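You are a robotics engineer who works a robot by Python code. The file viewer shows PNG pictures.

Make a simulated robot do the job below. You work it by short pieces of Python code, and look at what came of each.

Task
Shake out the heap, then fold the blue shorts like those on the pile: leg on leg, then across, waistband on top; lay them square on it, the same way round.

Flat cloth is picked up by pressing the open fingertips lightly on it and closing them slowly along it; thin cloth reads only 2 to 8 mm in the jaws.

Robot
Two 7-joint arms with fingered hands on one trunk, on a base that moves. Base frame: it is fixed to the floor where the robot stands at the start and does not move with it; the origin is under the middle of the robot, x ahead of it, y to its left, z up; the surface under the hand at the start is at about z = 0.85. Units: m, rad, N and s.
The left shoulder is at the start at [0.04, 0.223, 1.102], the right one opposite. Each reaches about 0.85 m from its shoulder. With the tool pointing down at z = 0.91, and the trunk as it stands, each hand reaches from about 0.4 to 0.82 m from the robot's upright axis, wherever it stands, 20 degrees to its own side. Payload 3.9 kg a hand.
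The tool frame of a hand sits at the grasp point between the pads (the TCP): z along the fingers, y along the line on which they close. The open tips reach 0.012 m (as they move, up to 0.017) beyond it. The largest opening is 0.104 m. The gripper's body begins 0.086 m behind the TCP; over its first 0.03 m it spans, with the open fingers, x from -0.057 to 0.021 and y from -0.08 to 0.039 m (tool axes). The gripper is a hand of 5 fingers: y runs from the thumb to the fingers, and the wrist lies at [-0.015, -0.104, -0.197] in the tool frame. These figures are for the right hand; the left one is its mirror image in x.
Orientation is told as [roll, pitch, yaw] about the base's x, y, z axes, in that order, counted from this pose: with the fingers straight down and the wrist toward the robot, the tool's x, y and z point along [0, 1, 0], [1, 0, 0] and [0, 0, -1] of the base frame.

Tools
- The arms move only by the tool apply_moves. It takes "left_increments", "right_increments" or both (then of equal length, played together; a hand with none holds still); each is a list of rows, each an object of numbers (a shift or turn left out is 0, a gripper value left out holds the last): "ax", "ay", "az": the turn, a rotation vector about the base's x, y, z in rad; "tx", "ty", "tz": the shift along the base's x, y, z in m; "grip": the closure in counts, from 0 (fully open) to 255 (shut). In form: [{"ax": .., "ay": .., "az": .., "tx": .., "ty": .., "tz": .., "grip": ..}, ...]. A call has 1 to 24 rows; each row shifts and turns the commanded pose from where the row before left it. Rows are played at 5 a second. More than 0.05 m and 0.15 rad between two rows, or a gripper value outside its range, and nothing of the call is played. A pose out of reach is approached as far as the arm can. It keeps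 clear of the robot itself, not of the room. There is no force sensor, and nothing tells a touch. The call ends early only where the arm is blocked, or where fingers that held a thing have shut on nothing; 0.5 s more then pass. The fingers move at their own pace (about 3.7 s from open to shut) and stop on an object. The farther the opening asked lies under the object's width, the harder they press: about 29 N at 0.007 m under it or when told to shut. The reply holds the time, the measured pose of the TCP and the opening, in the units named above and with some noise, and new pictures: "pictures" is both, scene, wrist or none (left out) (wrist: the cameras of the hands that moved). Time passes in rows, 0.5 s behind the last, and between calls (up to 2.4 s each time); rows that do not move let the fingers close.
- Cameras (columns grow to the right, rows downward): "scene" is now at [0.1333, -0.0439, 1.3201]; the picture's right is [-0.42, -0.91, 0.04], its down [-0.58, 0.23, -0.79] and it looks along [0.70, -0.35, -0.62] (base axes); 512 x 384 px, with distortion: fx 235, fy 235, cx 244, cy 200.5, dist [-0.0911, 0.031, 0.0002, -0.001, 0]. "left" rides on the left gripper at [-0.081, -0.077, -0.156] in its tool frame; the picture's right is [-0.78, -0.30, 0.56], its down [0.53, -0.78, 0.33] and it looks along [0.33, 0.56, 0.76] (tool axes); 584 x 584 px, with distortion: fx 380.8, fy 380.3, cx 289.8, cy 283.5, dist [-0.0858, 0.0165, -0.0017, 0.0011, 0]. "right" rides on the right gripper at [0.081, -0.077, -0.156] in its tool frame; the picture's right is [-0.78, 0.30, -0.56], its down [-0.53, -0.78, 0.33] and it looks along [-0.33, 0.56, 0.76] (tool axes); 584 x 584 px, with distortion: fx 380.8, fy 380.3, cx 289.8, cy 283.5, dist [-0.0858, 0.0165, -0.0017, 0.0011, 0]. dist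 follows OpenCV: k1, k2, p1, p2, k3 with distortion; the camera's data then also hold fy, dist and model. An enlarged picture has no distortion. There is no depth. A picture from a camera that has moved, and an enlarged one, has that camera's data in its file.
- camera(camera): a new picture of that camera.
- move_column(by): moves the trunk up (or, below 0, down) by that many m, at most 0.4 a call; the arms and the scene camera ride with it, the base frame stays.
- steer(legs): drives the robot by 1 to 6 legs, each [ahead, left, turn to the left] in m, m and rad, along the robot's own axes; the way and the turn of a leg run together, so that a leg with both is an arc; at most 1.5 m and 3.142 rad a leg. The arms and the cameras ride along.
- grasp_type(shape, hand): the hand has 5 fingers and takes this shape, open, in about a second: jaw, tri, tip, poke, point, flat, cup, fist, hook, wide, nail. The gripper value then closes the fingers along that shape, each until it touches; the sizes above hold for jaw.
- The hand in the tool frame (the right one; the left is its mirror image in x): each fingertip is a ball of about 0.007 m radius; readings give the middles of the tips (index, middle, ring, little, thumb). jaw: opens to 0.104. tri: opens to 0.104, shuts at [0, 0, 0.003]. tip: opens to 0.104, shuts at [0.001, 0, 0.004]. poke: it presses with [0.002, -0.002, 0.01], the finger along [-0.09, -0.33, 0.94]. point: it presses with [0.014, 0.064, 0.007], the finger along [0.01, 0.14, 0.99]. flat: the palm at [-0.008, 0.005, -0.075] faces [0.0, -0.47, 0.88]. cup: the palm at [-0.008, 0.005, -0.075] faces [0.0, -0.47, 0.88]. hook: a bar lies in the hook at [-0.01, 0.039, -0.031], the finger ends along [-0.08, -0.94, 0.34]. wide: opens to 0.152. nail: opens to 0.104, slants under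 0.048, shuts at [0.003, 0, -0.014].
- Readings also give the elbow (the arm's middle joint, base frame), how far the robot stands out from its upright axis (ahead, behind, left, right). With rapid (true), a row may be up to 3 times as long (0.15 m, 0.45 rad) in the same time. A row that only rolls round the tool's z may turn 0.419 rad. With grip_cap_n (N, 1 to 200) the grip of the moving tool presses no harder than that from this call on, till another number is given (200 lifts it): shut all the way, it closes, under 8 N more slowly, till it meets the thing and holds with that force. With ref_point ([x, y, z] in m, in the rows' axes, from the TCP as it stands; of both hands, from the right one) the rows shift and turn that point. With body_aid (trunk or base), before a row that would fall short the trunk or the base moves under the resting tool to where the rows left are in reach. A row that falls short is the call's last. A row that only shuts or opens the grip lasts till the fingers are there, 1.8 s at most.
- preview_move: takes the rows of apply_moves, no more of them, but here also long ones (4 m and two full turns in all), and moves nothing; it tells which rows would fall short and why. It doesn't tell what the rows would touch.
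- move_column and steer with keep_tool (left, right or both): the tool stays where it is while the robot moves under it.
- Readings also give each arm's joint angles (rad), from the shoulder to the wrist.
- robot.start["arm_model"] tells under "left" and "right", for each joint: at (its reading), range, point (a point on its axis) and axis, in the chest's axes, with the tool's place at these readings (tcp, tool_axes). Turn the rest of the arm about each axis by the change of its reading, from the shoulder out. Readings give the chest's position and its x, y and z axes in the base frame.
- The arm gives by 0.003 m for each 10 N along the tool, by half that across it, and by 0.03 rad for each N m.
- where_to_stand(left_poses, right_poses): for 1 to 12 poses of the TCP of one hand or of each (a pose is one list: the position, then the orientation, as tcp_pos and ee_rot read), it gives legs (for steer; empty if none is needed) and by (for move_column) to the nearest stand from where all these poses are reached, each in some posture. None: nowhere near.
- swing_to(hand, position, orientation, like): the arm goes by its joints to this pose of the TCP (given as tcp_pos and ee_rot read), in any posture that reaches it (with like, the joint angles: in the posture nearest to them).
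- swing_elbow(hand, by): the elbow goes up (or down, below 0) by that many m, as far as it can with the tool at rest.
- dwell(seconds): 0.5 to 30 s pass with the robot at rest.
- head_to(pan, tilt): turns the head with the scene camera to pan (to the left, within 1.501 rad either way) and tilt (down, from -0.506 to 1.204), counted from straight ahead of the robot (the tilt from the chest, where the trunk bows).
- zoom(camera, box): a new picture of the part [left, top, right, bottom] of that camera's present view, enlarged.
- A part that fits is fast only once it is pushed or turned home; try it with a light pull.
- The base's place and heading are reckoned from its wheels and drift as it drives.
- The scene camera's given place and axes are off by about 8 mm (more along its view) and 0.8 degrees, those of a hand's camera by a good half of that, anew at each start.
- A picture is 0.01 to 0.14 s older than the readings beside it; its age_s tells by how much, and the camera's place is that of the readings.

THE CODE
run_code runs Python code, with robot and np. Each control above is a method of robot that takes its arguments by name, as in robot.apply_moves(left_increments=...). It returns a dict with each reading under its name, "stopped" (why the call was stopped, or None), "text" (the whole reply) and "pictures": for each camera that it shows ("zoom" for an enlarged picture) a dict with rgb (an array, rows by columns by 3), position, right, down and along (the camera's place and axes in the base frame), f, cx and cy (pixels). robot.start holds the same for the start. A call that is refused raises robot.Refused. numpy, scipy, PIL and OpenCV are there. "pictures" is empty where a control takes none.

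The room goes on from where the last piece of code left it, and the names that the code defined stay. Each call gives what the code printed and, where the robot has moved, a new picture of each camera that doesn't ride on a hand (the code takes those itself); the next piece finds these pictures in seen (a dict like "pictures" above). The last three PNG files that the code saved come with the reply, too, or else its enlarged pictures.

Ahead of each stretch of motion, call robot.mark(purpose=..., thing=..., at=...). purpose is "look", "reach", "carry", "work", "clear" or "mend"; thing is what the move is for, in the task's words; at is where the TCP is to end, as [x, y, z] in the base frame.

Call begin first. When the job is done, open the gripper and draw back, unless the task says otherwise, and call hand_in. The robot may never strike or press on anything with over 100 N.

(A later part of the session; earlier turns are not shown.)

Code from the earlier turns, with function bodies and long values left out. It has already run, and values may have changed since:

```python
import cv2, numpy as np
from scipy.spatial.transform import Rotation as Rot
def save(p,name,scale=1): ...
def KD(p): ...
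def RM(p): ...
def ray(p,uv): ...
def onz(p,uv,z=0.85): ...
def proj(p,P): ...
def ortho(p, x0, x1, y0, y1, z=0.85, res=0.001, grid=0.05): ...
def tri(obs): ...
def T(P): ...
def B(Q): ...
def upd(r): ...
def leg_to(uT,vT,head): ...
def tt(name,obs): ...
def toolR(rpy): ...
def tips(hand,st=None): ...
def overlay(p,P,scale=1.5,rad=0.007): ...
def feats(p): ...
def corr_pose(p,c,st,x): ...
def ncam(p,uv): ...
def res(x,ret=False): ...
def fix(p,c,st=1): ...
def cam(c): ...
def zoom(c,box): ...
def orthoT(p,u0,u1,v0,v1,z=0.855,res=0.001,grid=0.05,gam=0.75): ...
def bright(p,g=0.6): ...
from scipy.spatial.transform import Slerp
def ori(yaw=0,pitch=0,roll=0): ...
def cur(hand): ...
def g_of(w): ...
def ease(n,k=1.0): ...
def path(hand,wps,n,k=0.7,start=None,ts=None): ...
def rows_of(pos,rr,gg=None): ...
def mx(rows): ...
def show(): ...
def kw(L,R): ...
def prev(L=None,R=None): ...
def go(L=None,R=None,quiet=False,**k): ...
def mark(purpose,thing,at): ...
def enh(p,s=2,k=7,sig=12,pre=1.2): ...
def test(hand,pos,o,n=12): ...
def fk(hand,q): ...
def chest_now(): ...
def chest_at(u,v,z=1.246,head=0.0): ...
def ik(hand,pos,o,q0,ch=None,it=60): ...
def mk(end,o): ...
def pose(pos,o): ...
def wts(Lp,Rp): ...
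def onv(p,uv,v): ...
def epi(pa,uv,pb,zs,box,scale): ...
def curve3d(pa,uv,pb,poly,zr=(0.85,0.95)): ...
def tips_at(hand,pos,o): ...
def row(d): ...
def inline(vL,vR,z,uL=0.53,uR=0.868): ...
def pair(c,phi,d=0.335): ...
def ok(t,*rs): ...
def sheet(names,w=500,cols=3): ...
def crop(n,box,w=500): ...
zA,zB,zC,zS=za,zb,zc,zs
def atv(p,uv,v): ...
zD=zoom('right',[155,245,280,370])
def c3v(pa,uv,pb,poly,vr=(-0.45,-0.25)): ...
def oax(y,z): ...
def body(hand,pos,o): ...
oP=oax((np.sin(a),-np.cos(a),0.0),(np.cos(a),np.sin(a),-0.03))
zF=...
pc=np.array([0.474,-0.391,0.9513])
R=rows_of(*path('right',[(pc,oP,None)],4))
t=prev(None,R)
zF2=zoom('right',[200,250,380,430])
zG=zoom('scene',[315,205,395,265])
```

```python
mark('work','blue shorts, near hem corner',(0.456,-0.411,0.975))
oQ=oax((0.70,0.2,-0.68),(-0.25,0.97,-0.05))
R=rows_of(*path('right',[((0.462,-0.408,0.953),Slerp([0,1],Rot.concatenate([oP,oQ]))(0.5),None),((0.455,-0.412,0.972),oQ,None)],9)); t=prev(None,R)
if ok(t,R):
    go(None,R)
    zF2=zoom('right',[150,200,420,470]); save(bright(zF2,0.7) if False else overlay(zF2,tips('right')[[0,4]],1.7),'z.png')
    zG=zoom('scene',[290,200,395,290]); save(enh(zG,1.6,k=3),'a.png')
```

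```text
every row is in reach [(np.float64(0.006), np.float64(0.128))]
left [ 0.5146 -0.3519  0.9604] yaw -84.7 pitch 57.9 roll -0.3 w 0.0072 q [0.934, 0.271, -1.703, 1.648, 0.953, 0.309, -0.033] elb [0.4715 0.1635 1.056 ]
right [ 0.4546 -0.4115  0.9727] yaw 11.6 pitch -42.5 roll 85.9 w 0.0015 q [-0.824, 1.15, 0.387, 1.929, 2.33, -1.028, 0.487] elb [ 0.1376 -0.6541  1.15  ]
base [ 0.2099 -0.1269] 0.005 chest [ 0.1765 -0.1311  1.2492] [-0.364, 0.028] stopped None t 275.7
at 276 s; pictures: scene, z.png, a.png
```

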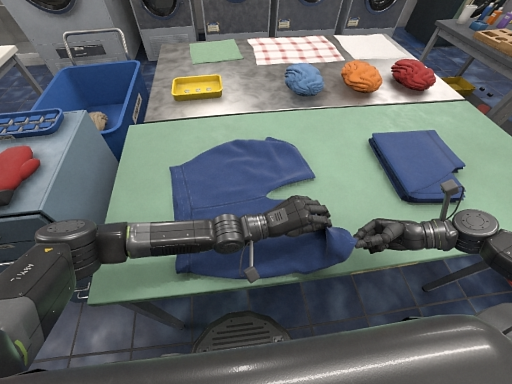

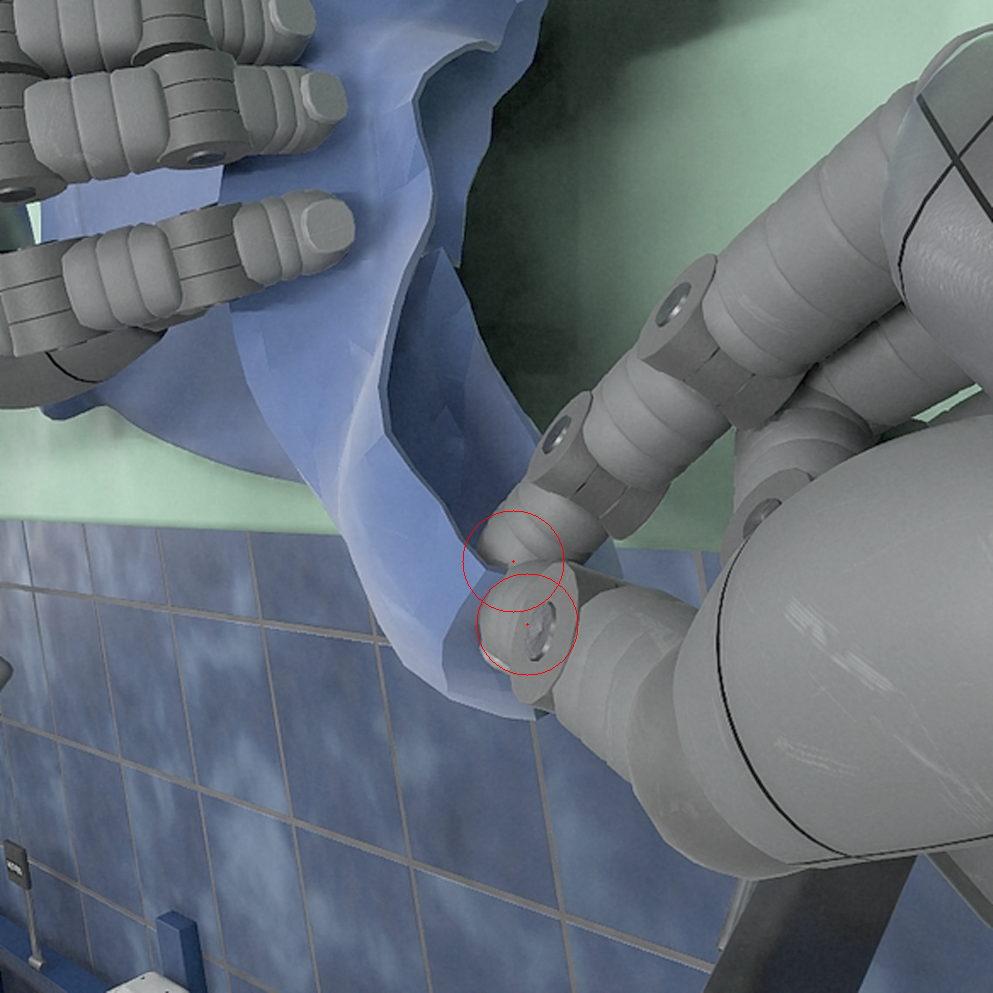

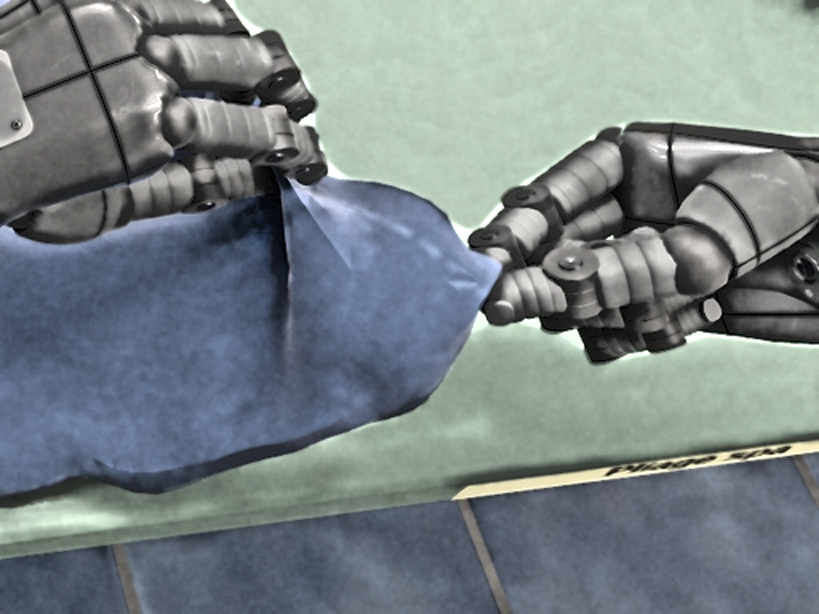

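```python
mark('work','blue shorts, near hem corner',(0.405,-0.415,0.905))
oR2=oax((0.60,-0.30,-0.74),(0.35,0.88,-0.20))
print(body('right',(0.41,-0.415,0.905),oR2))
L=rows_of(*path('left',[((0.498,-0.368,0.915),ori(-85,35,0),None),((0.488,-0.378,0.885),ori(-85,20,0),None)],9))
R=rows_of(*path('right',[((0.427,-0.413,0.93),Slerp([0,1],Rot.concatenate([oQ,oR2]))(0.6),None),((0.412,-0.417,0.90),oR2,None)],9))
t=prev(L,R)
if ok(t,L,R):
    go(L,R)
    zF2=zoom('right',[100,150,450,500]); save(bright(zF2,0.7) if False else enh(zF2,1.6,k=3),'z.png')
    zG=zoom('scene',[230,170,400,330]); save(enh(zG,1.6,k=3),'a.png')
```

```text
{'wrist': array([ 0.2686, -0.5513,  1.0112]), 'cam': array([ 0.3697, -0.5385,  1.0463]), 'M': [[0.74, -0.14, 0.66], [0.57, -0.39, -0.72], [0.36, 0.91, -0.21]]}
every row is in reach [(np.float64(0.013), np.float64(0.103)), (np.float64(0.0131), np.float64(0.103))]
left [ 0.4892 -0.3782  0.8848] yaw -85.2 pitch 20.1 roll 0.4 w 0.0069 q [0.801, 0.049, -1.457, 1.625, 0.78, -0.658, 0.017] elb [0.4525 0.0904 1.023 ]
right [ 0.4125 -0.4175  0.8997] yaw -34.5 pitch -46.7 roll 72.6 w 0.0 q [-0.995, 0.445, 0.553, 2.21, 1.567, -0.845, 0.979] elb [-0.0177 -0.5026  1.079 ]
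base [ 0.2099 -0.1269] 0.005 chest [ 0.1754 -0.1309  1.25  ] [-0.364, 0.028] stopped None t 278.7
at 279 s; pictures: scene, z.png, a.png
```

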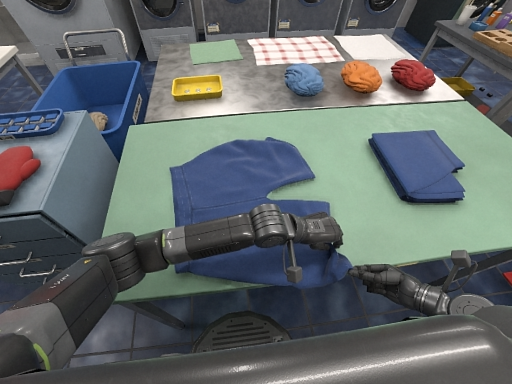

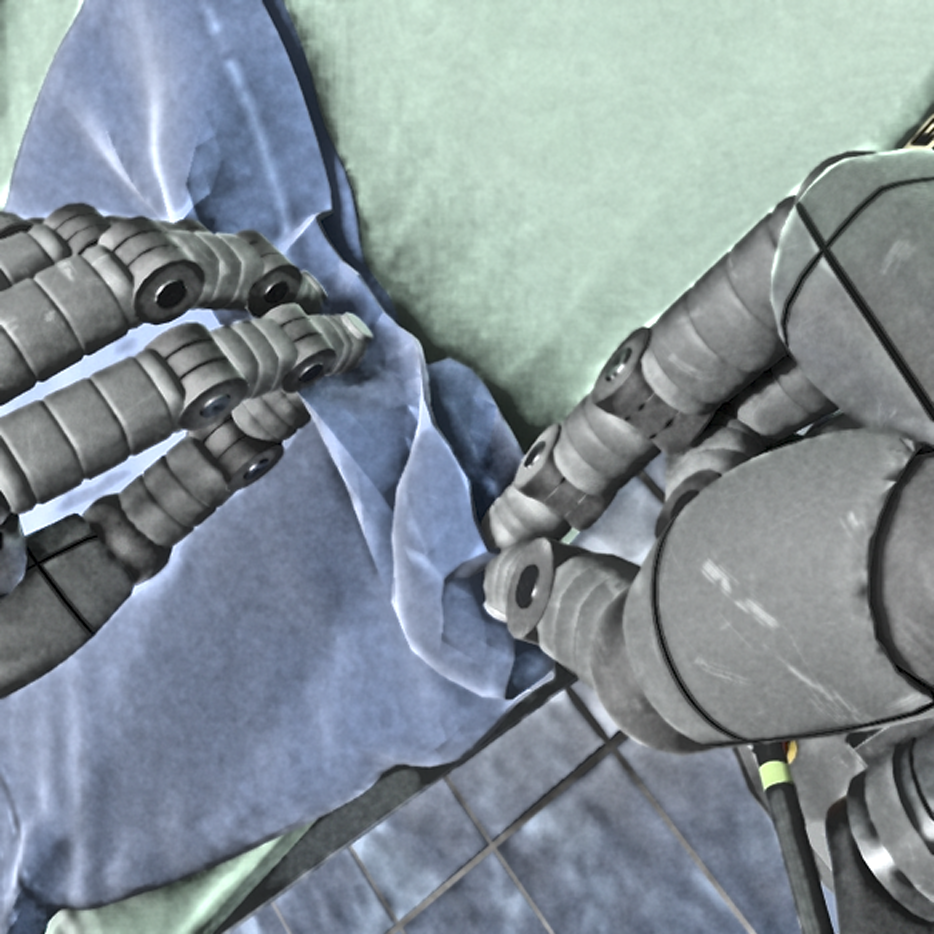

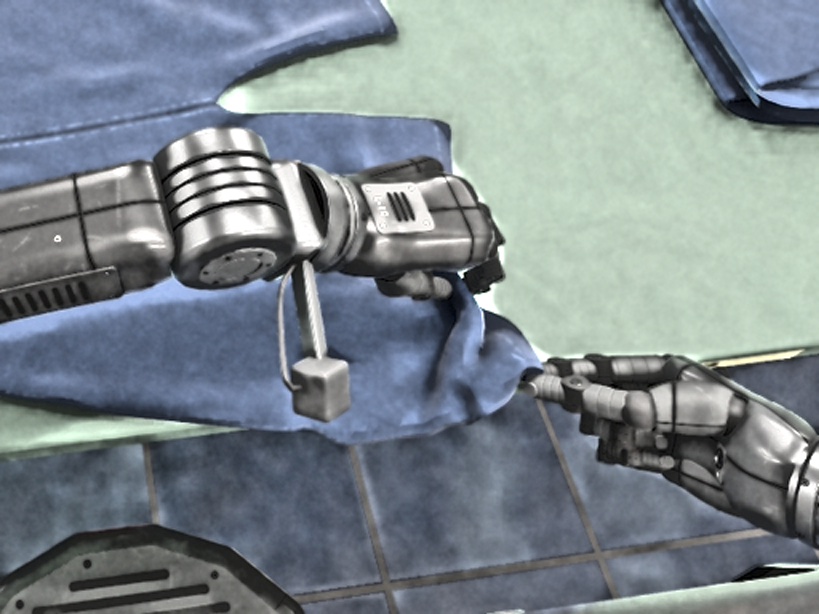

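```python
zF2=zoom('right',[230,290,350,410]); save(enh(zF2,1.6,k=3),'z.png')
zG=zoom('scene',[320,245,380,295]); save(enh(zG,1.6,k=3),'a.png')
save(enh(cam('left'),1.5,k=3),'l.png')
```

```text
at 279 s; pictures: z.png, a.png, l.png
```

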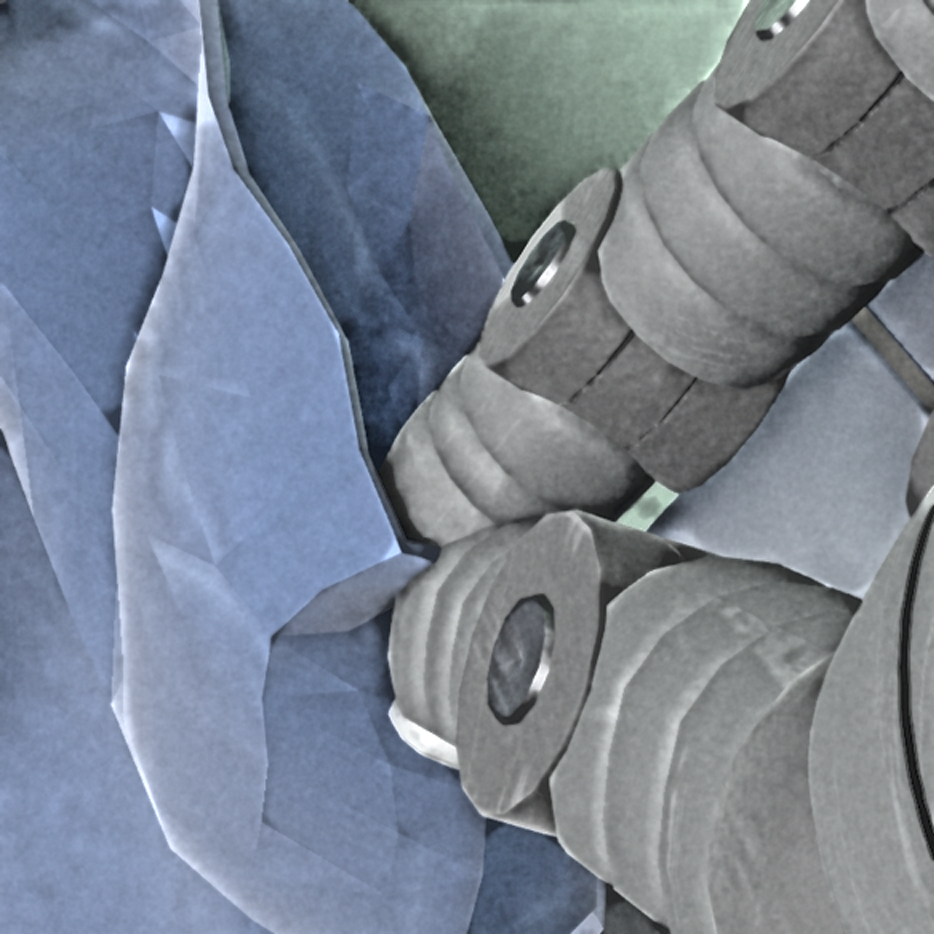

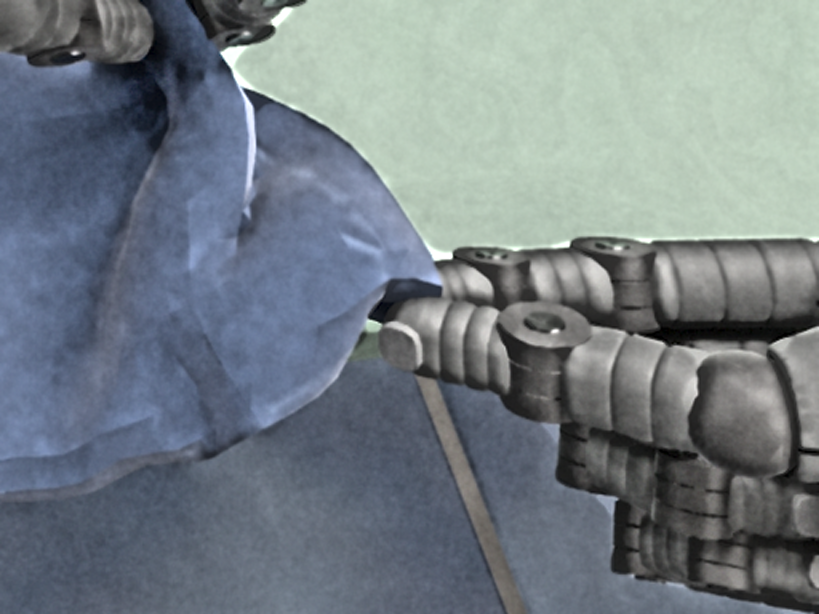

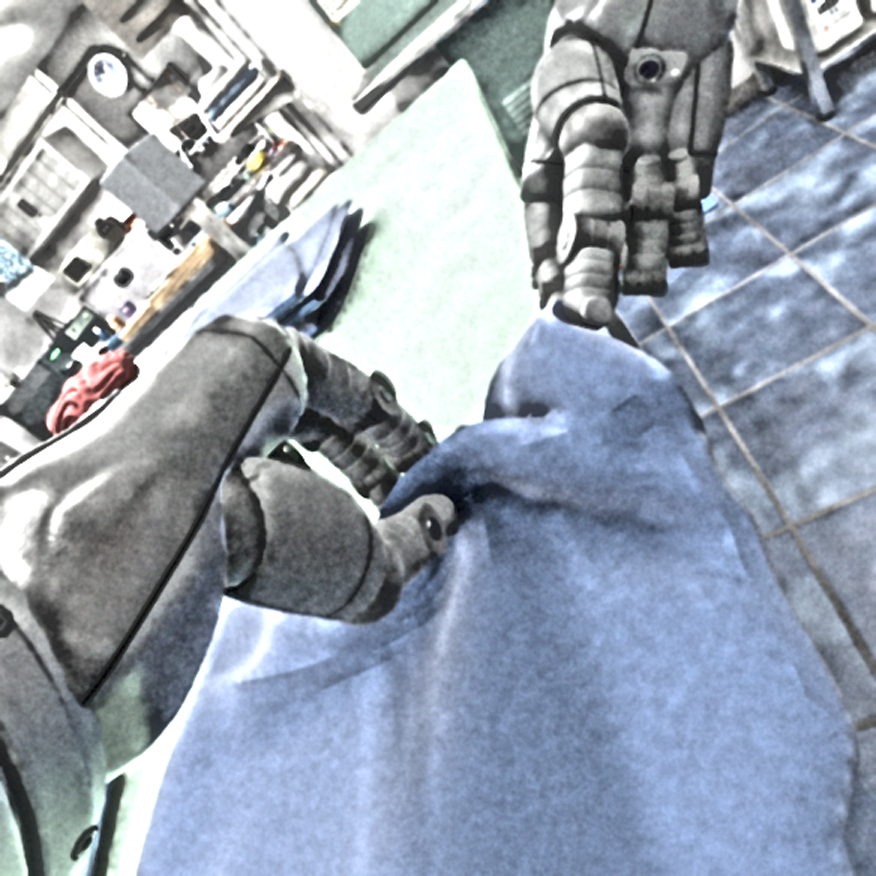

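```python
mark('work','blue shorts, near hem',(0.61,-0.385,0.861))
go([dict(grip=g_of(0.035))],None,quiet=True)
L=rows_of(*path('left',[((0.495,-0.378,0.925),ori(-85,12,0),None),((0.59,-0.383,0.915),ori(-80,4,0),None),((0.61,-0.385,0.862),ori(-80,3,0),None)],10))
t=prev(L,None)
if ok(t,L):
    go(L,None)
    zF2=cam('right'); save(enh(zF2,1.6,k=3),'z.png')
    zG=zoom('scene',[230,170,400,330]); save(enh(zG,1.6,k=3),'a.png')
```

```text
every row is in reach [(np.float64(0.0338), np.float64(0.064))]
left [ 0.6094 -0.385   0.8648] yaw -80.1 pitch 3.0 roll -0.2 w 0.0369 q [1.066, -0.197, -1.497, 1.042, 1.197, -0.778, -0.216] elb [0.4946 0.0115 1.097 ]
right [ 0.412  -0.4171  0.9   ] yaw -34.6 pitch -46.6 roll 72.6 w 0.0 q [-0.997, 0.443, 0.553, 2.211, 1.567, -0.845, 0.979] elb [-0.019 -0.502  1.079]
base [ 0.2099 -0.1269] 0.005 chest [ 0.175  -0.1307  1.25  ] [-0.364, 0.028] stopped None t 282.4
at 282 s; pictures: scene, z.png, a.png
```

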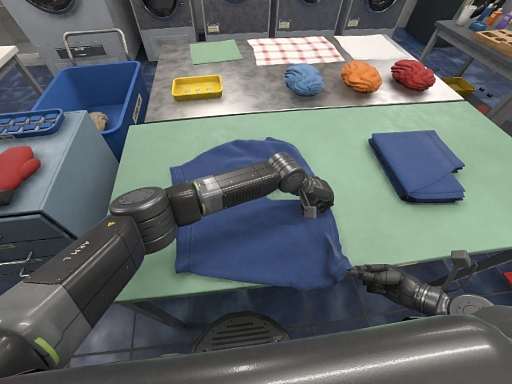

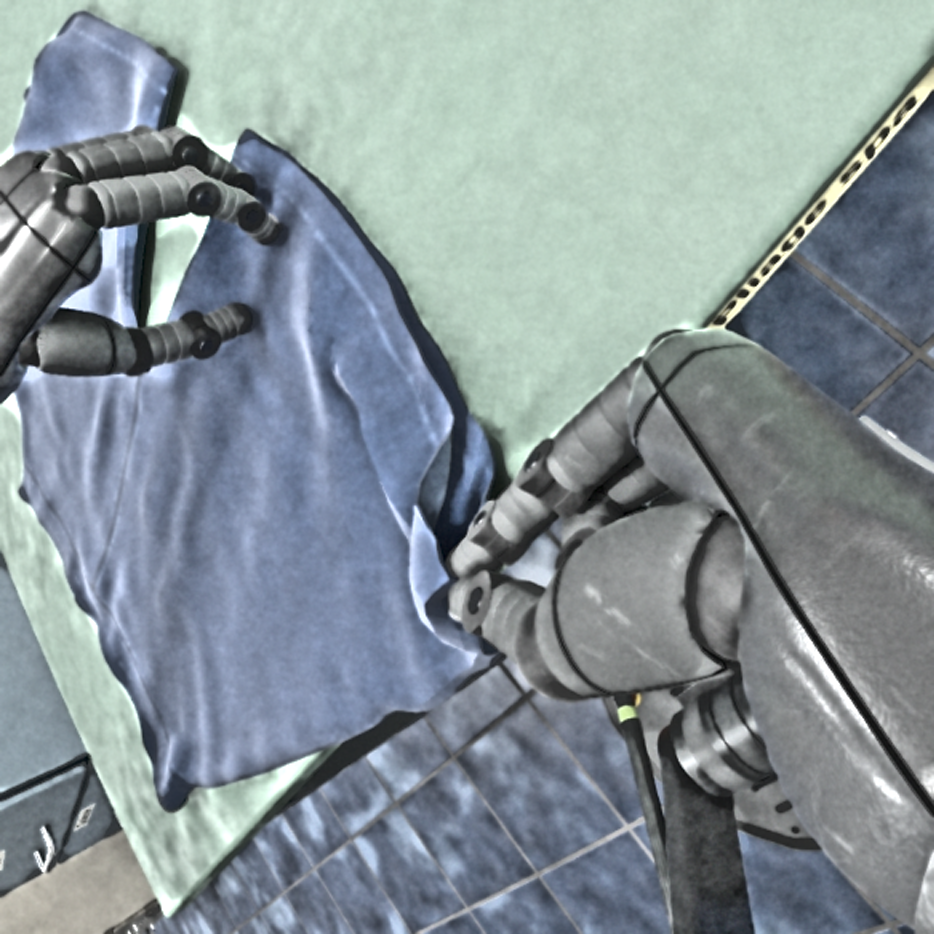

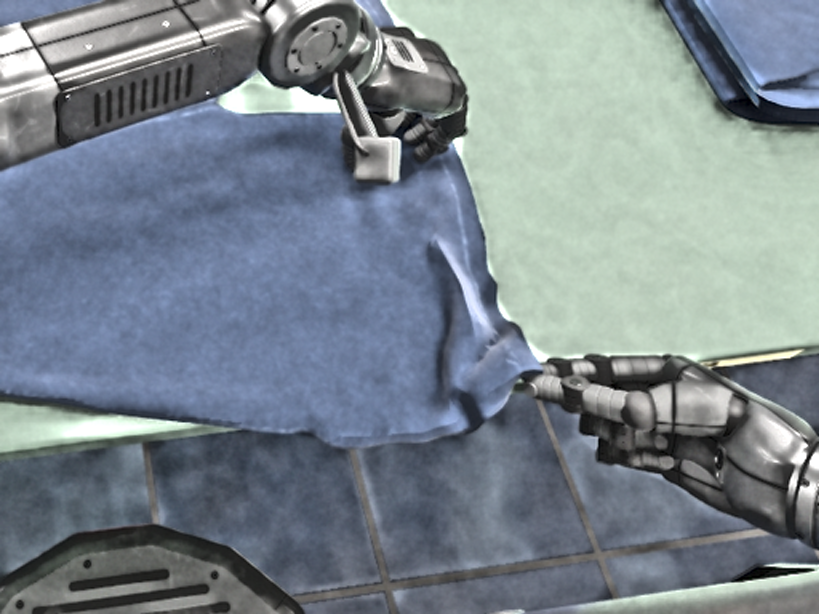

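```python
mark('work','blue shorts, near hem corner',(0.386,-0.432,0.868))
oR3=oax((0.28,-0.2,-0.94),(0.50,0.86,-0.03))
R=rows_of(*path('right',[((0.387,-0.432,0.868),oR3,None)],6))
t=prev(None,R)
if ok(t,R):
    go(None,R)
    zF2=cam('right'); save(enh(zF2,1.6,k=3),'z.png')
    zG=zoom('scene',[230,170,400,330]); save(enh(zG,1.6,k=3),'a.png')
    zl=zoom('left',[280,120,584,424]); save(enh(zl,1.6,k=3),'l.png')
```

```text
every row is in reach [(np.float64(0.0097), np.float64(0.104))]
left [ 0.6092 -0.3856  0.8639] yaw -80.1 pitch 3.1 roll -0.2 w 0.0264 q [1.066, -0.195, -1.497, 1.045, 1.196, -0.777, -0.213] elb [0.4946 0.0115 1.096 ]
right [ 0.3873 -0.4325  0.8672] yaw -35.1 pitch -69.9 roll 84.5 w 0.0 q [-0.983, 0.386, 0.559, 2.059, 1.698, -0.99, 1.187] elb [-0.0229 -0.4852  1.07  ]
base [ 0.2099 -0.127 ] 0.005 chest [ 0.1754 -0.1313  1.2487] [-0.364, 0.028] stopped None t 284.0
at 284 s; pictures: scene, z.png, a.png, l.png
```

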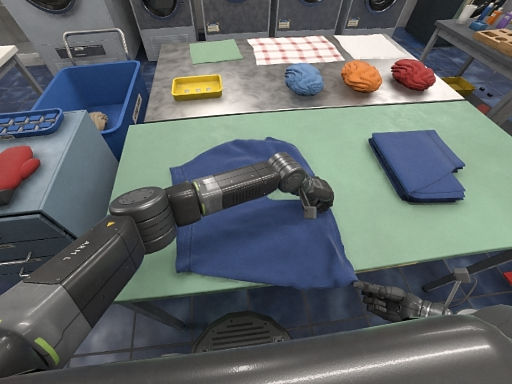

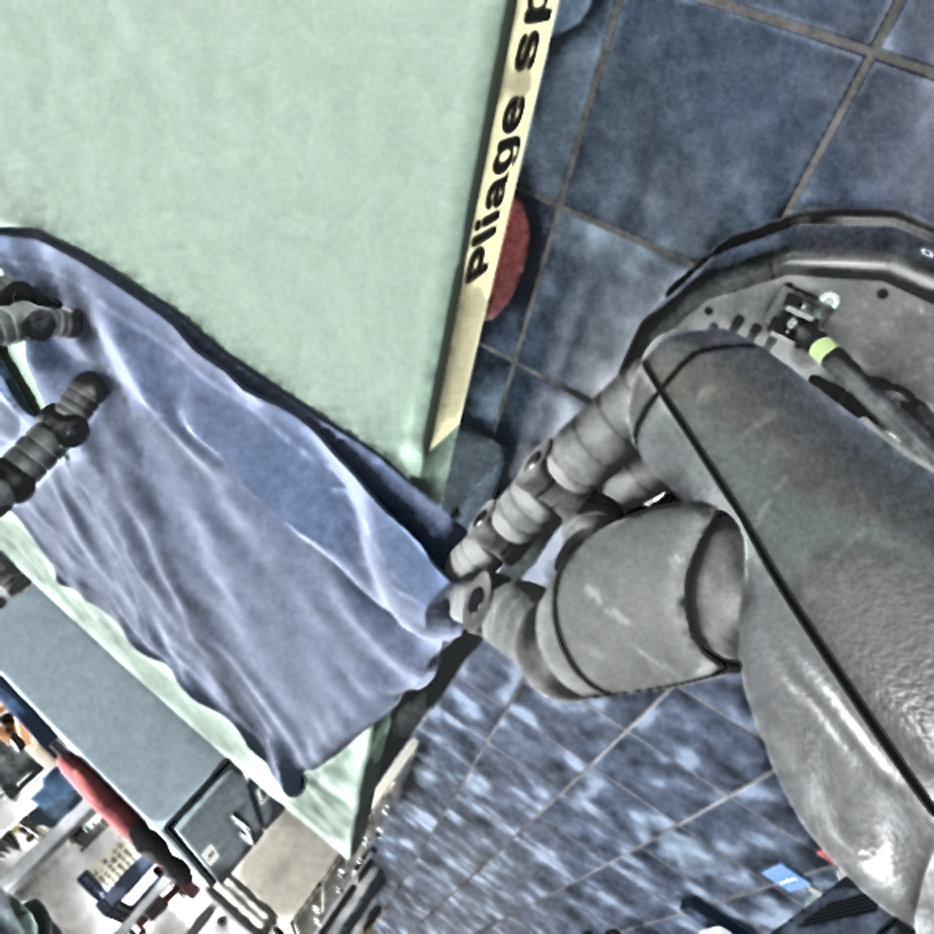

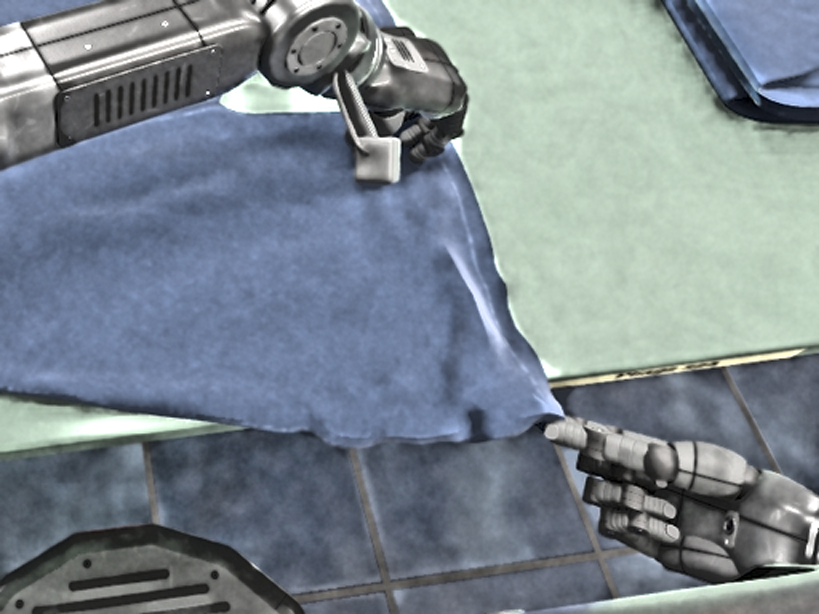

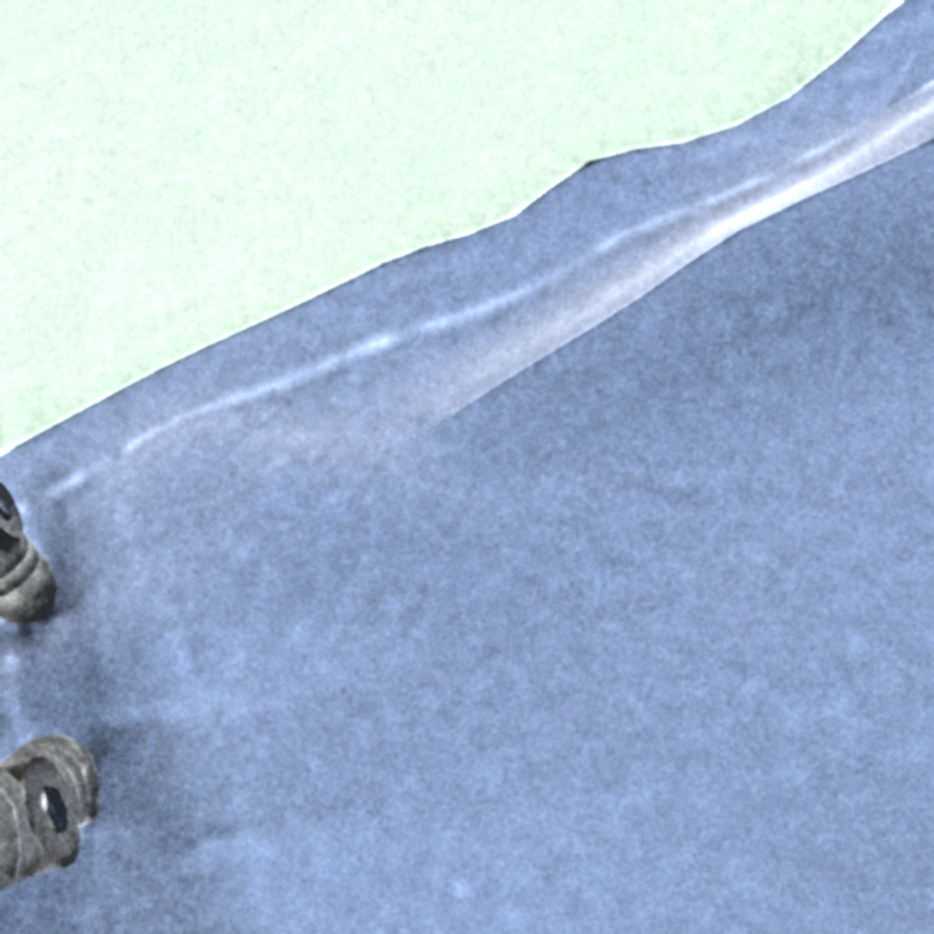

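```python
R=rows_of(*path('right',[((0.379,-0.438,0.866),oR3,None)],2))+[dict(),dict()]
t=prev(None,R)
if ok(t,R):
    go(None,R)
    zF2=zoom('right',[100,200,400,500]); save(enh(zF2,1.6,k=3),'z.png')
    zG=zoom('scene',[230,170,400,330]); save(enh(zG,1.6,k=3),'a.png')
```

```text
every row is in reach [(np.float64(0.005), np.float64(0.003))]
left [ 0.6093 -0.3855  0.864 ] yaw -80.1 pitch 3.1 roll -0.2 w 0.0261 q [1.066, -0.195, -1.497, 1.045, 1.197, -0.778, -0.213] elb [0.4946 0.0115 1.096 ]
right [ 0.3794 -0.4377  0.8663] yaw -35.4 pitch -69.9 roll 84.7 w 0.0 q [-0.983, 0.347, 0.592, 2.047, 1.702, -1.031, 1.161] elb [-0.0274 -0.4741  1.068 ]
base [ 0.2099 -0.1269] 0.005 chest [ 0.1754 -0.1311  1.2487] [-0.364, 0.028] stopped None t 284.9
at 285 s; pictures: scene, z.png, a.png
```

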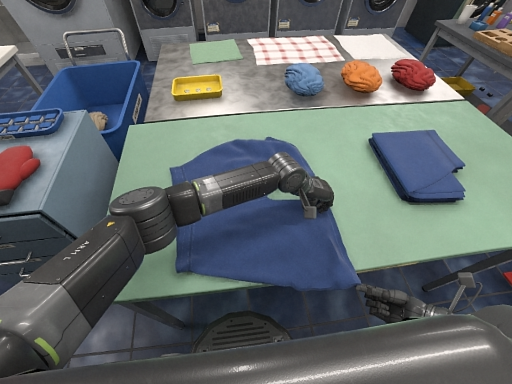

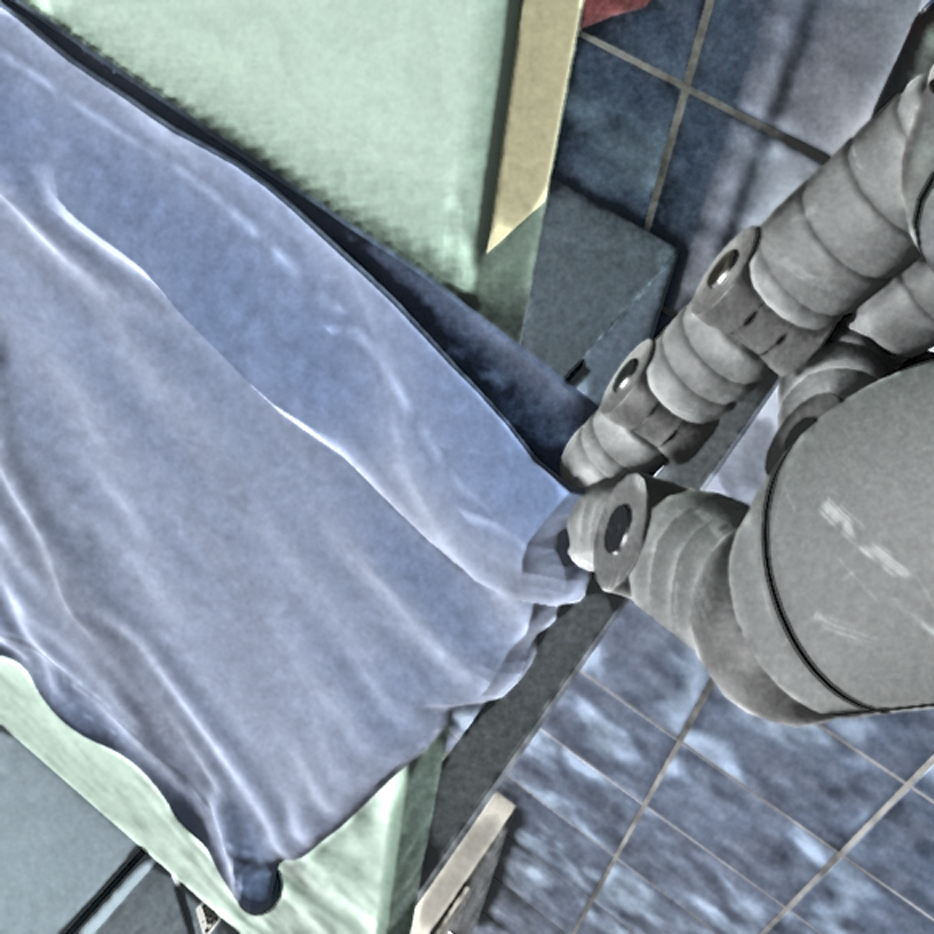

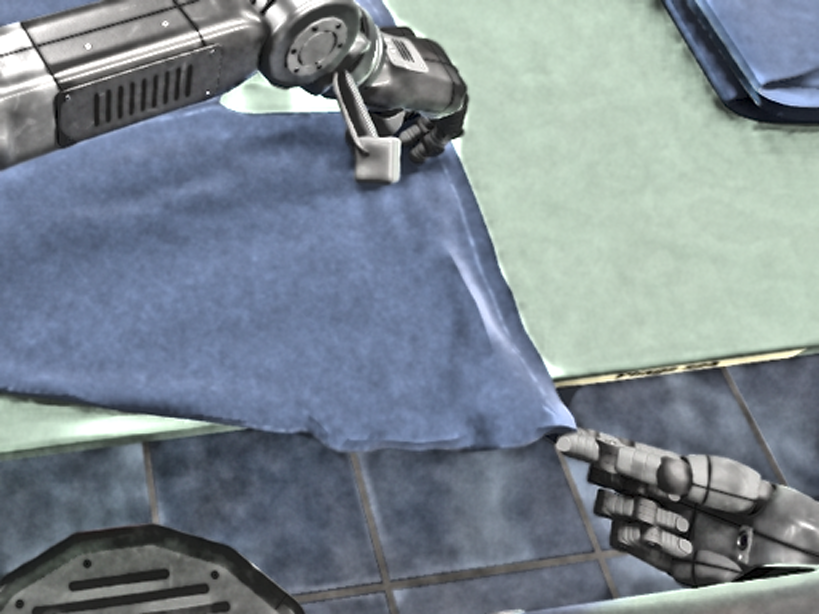

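```python
mark('clear','blue shorts, near hem corner',(0.37,-0.50,0.90))
go(None,[dict(grip=g_of(0.025))],quiet=True)
R=rows_of(*path('right',[((0.362,-0.47,0.868),oR3,None),((0.37,-0.51,0.90),oR3,None)],6))
L=rows_of(*path('left',[((0.609,-0.385,0.868),ori(-80,3,0),None),((0.61,-0.36,0.93),ori(-75,3,0),None)],6,ts=[0.4,1]))
t=prev(L,R)
if ok(t,L,R):
    go(L,R)
    zF2=cam('right'); save(enh(zF2,1.6,k=3),'z.png')
    zG=zoom('scene',[230,170,400,330]); save(enh(zG,1.6,k=3),'a.png')
```

```text
every row is in reach [(np.float64(0.0258), np.float64(0.033)), (np.float64(0.0188), np.float64(0.003))]
left [ 0.6104 -0.3594  0.9285] yaw -75.0 pitch 2.9 roll 0.2 w 0.0354 q [1.176, -0.077, -1.48, 1.314, 1.105, -0.887, 0.079] elb [0.5172 0.0504 1.126 ]
right [ 0.37   -0.5106  0.8999] yaw -34.7 pitch -69.9 roll 84.9 w 0.027 q [-0.929, 0.372, 0.834, 1.937, 1.803, -1.29, 1.143] elb [-0.0152 -0.4852  1.061 ]
base [ 0.2099 -0.1269] 0.005 chest [ 0.1758 -0.1314  1.2494] [-0.364, 0.028] stopped None t 287.8
at 288 s; pictures: scene, z.png, a.png
```

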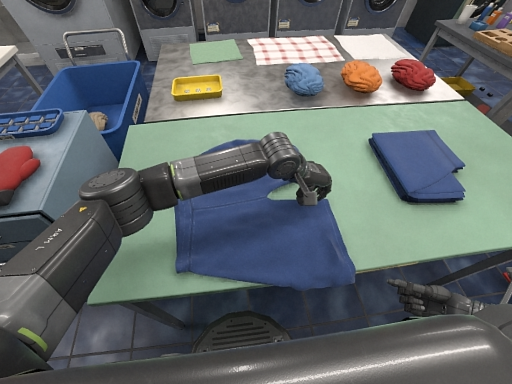

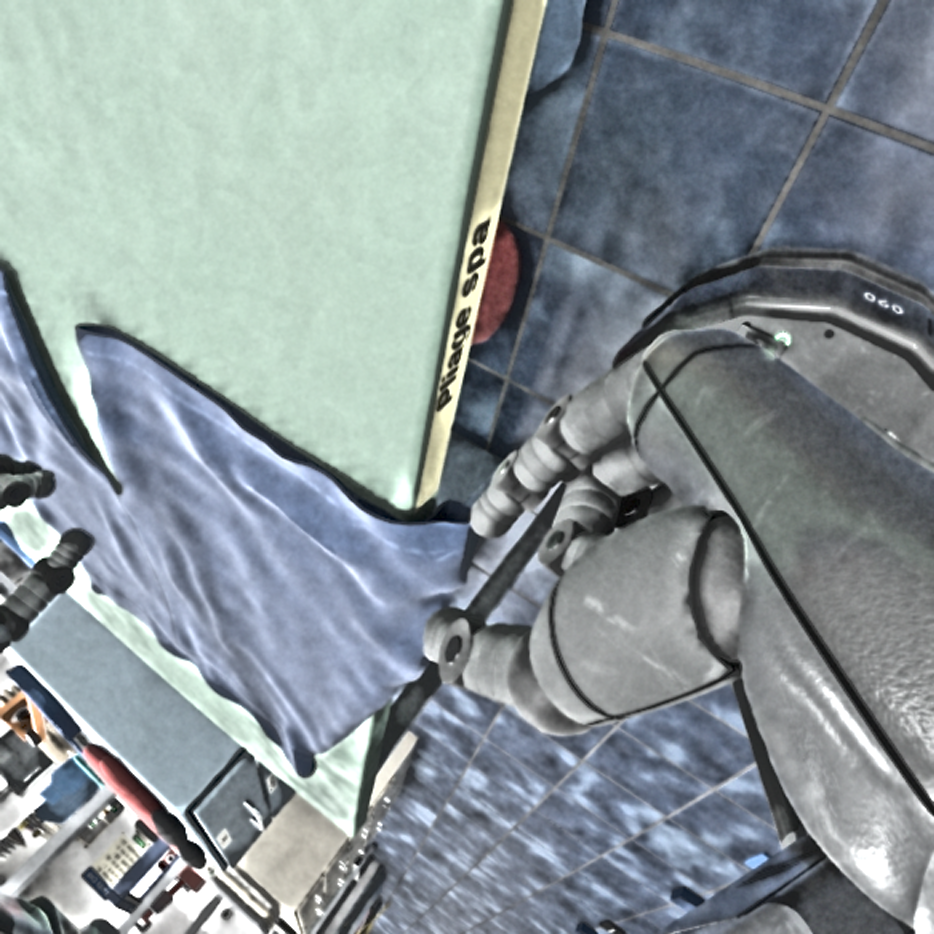

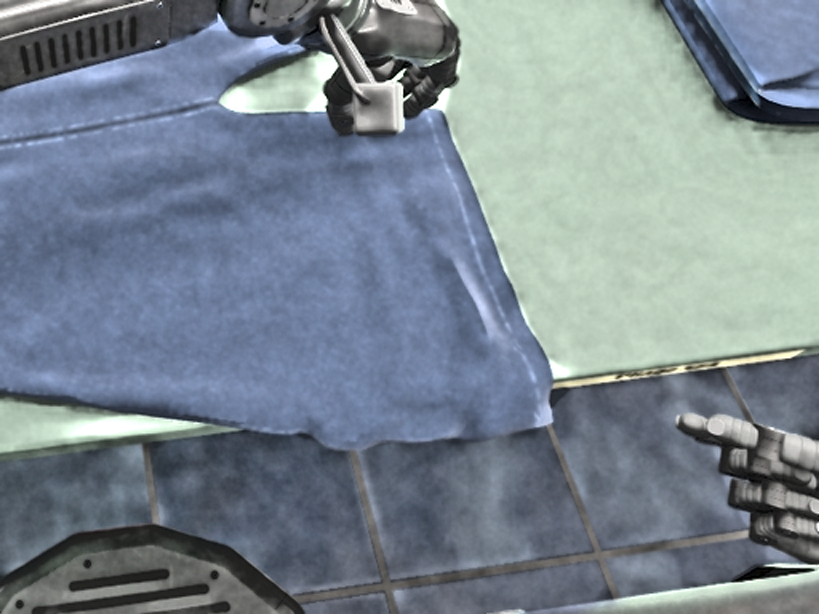

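```python
mark('reach','blue shorts, far waist corner and far hem corner',(0.80,-0.42,0.99))
oE=ori(15,12,0)
pp=path('right',[((0.48,-0.50,1.0),Slerp([0,1],Rot.concatenate([cur('right')[1],oE]))(0.42),None),((0.80,-0.43,1.0),oE,g_of(0.04))],24,k=0.25)
print(np.array([body('right',p,o)['wrist'] for p,o in zip(pp[0],pp[1])]).round(3)[::3])
R=rows_of(*pp)
L=rows_of(*path('left',[((0.66,-0.15,0.99),ori(-45,5,0),None),((0.80,0.07,0.97),ori(-5,5,0),g_of(0.05))],24))
t=prev(L,R)
```

```text
[[ 0.23  -0.654  0.998]
 [ 0.258 -0.654  1.045]
 [ 0.298 -0.647  1.097]
 [ 0.346 -0.633  1.138]
 [ 0.401 -0.612  1.156]
 [ 0.466 -0.581  1.167]
 [ 0.535 -0.546  1.173]
 [ 0.603 -0.511  1.174]
 [ 0.666 -0.481  1.171]]
every row is in reach [(np.float64(0.027), np.float64(0.075)), (np.float64(0.0265), np.float64(0.114))]
at 288 s; pictures: scene
```

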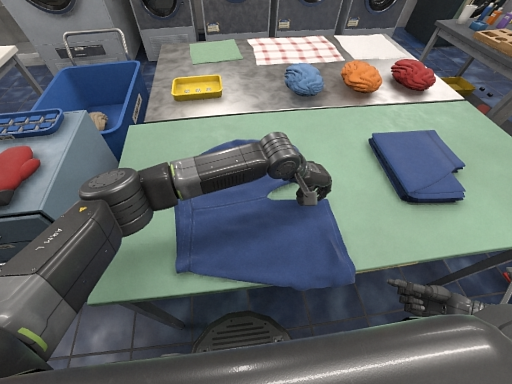

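```python
R=rows_of(*path('right',[((0.46,-0.50,0.99),Slerp([0,1],Rot.concatenate([cur('right')[1],oE]))(0.38),None),((0.82,-0.43,0.99),oE,g_of(0.04))],21,k=0.25))
L=rows_of(*path('left',[((0.66,-0.15,0.99),ori(-45,5,0),None),((0.80,0.07,0.97),ori(-5,5,0),g_of(0.05))],21))
t=prev(L,R)
if ok(t,L,R):
    go(L,R)
    r_=cam('right'); save(enh(r_,1.5,k=3),'r.png')
    z=zoom('scene',[130,90,400,310]); save(orthoT(z,0.35,1.05,-0.55,0.15,res=0.0008),'o.png')
    zG=zoom('scene',[225,115,325,190]); save(enh(zG,1.8,k=3),'a.png')
```

```text
every row is in reach [(np.float64(0.0309), np.float64(0.086)), (np.float64(0.0328), np.float64(0.13))]
left [0.8011 0.0704 0.9694] yaw -4.8 pitch 4.7 roll -0.4 w 0.0498 q [1.182, 0.733, -1.276, 1.576, 0.764, -1.059, 0.845] elb [0.4551 0.2999 1.157 ]
right [ 0.8206 -0.4291  0.9899] yaw 15.0 pitch 12.0 roll 0.1 w 0.0384 q [0.775, 0.733, -0.536, 1.482, 0.869, -1.026, 0.089] elb [ 0.4042 -0.5631  1.082 ]
base [ 0.2099 -0.1269] 0.005 chest [ 0.179  -0.1291  1.2489] [-0.364, 0.028] stopped None t 293.3
at 293 s; pictures: scene, r.png, o.png, a.png
```

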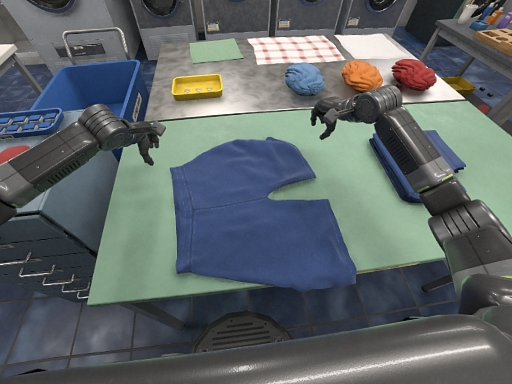

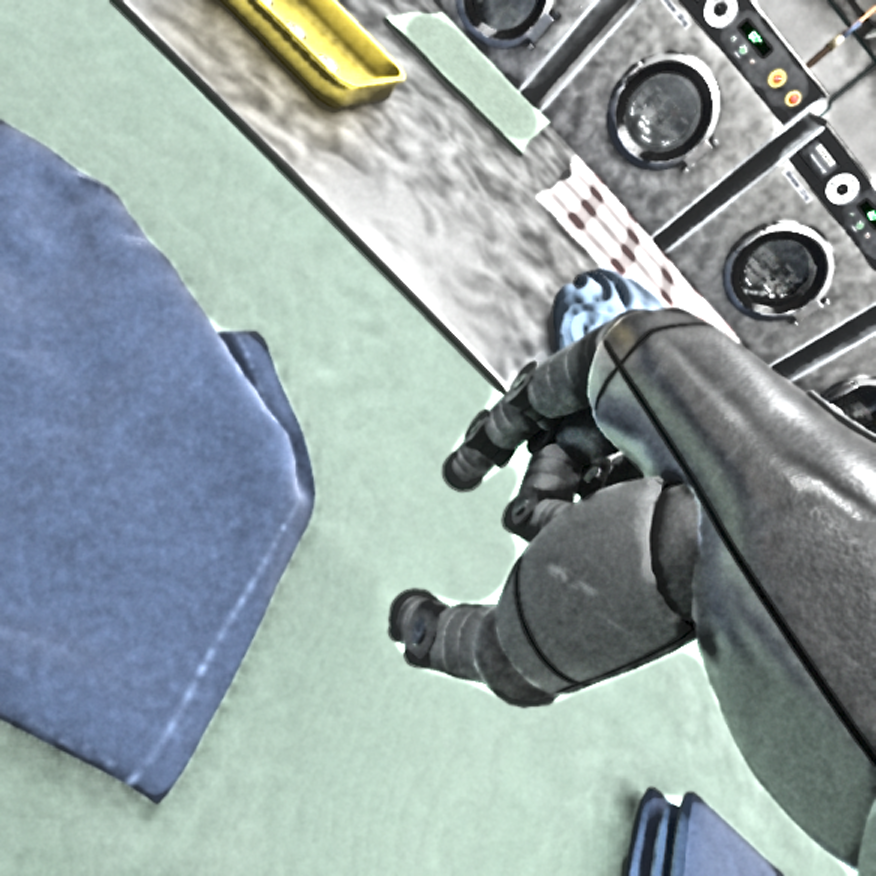

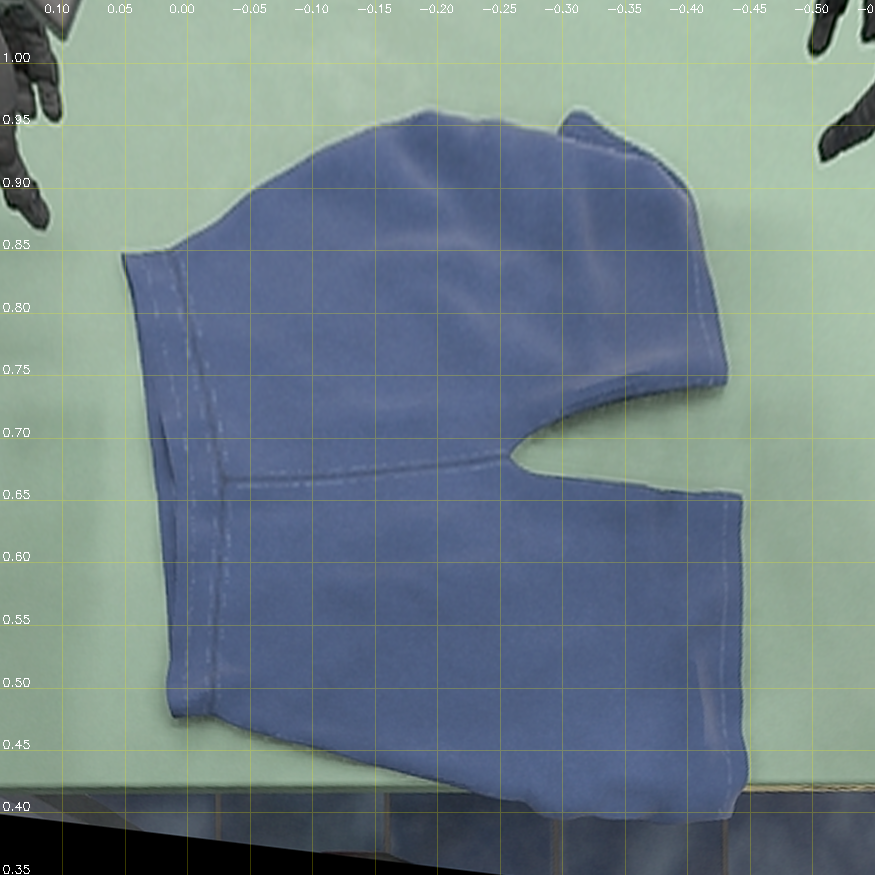

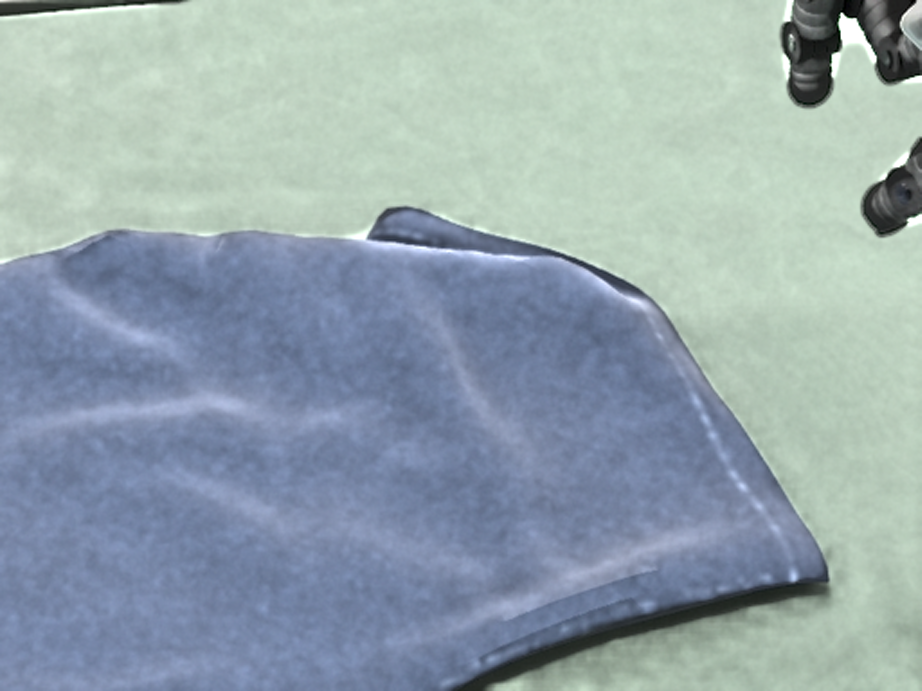

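```python
zT=zoom('right',[90,170,270,370]); save(enh(zT,1.7,k=4),'z.png')
zT2=zoom('scene',[255,128,305,165]); save(enh(zT2,1.8,k=4),'a.png')
l_=cam('left'); save(enh(l_,1.5,k=3),'l.png')
```

```text
at 293 s; pictures: z.png, a.png, l.png
```

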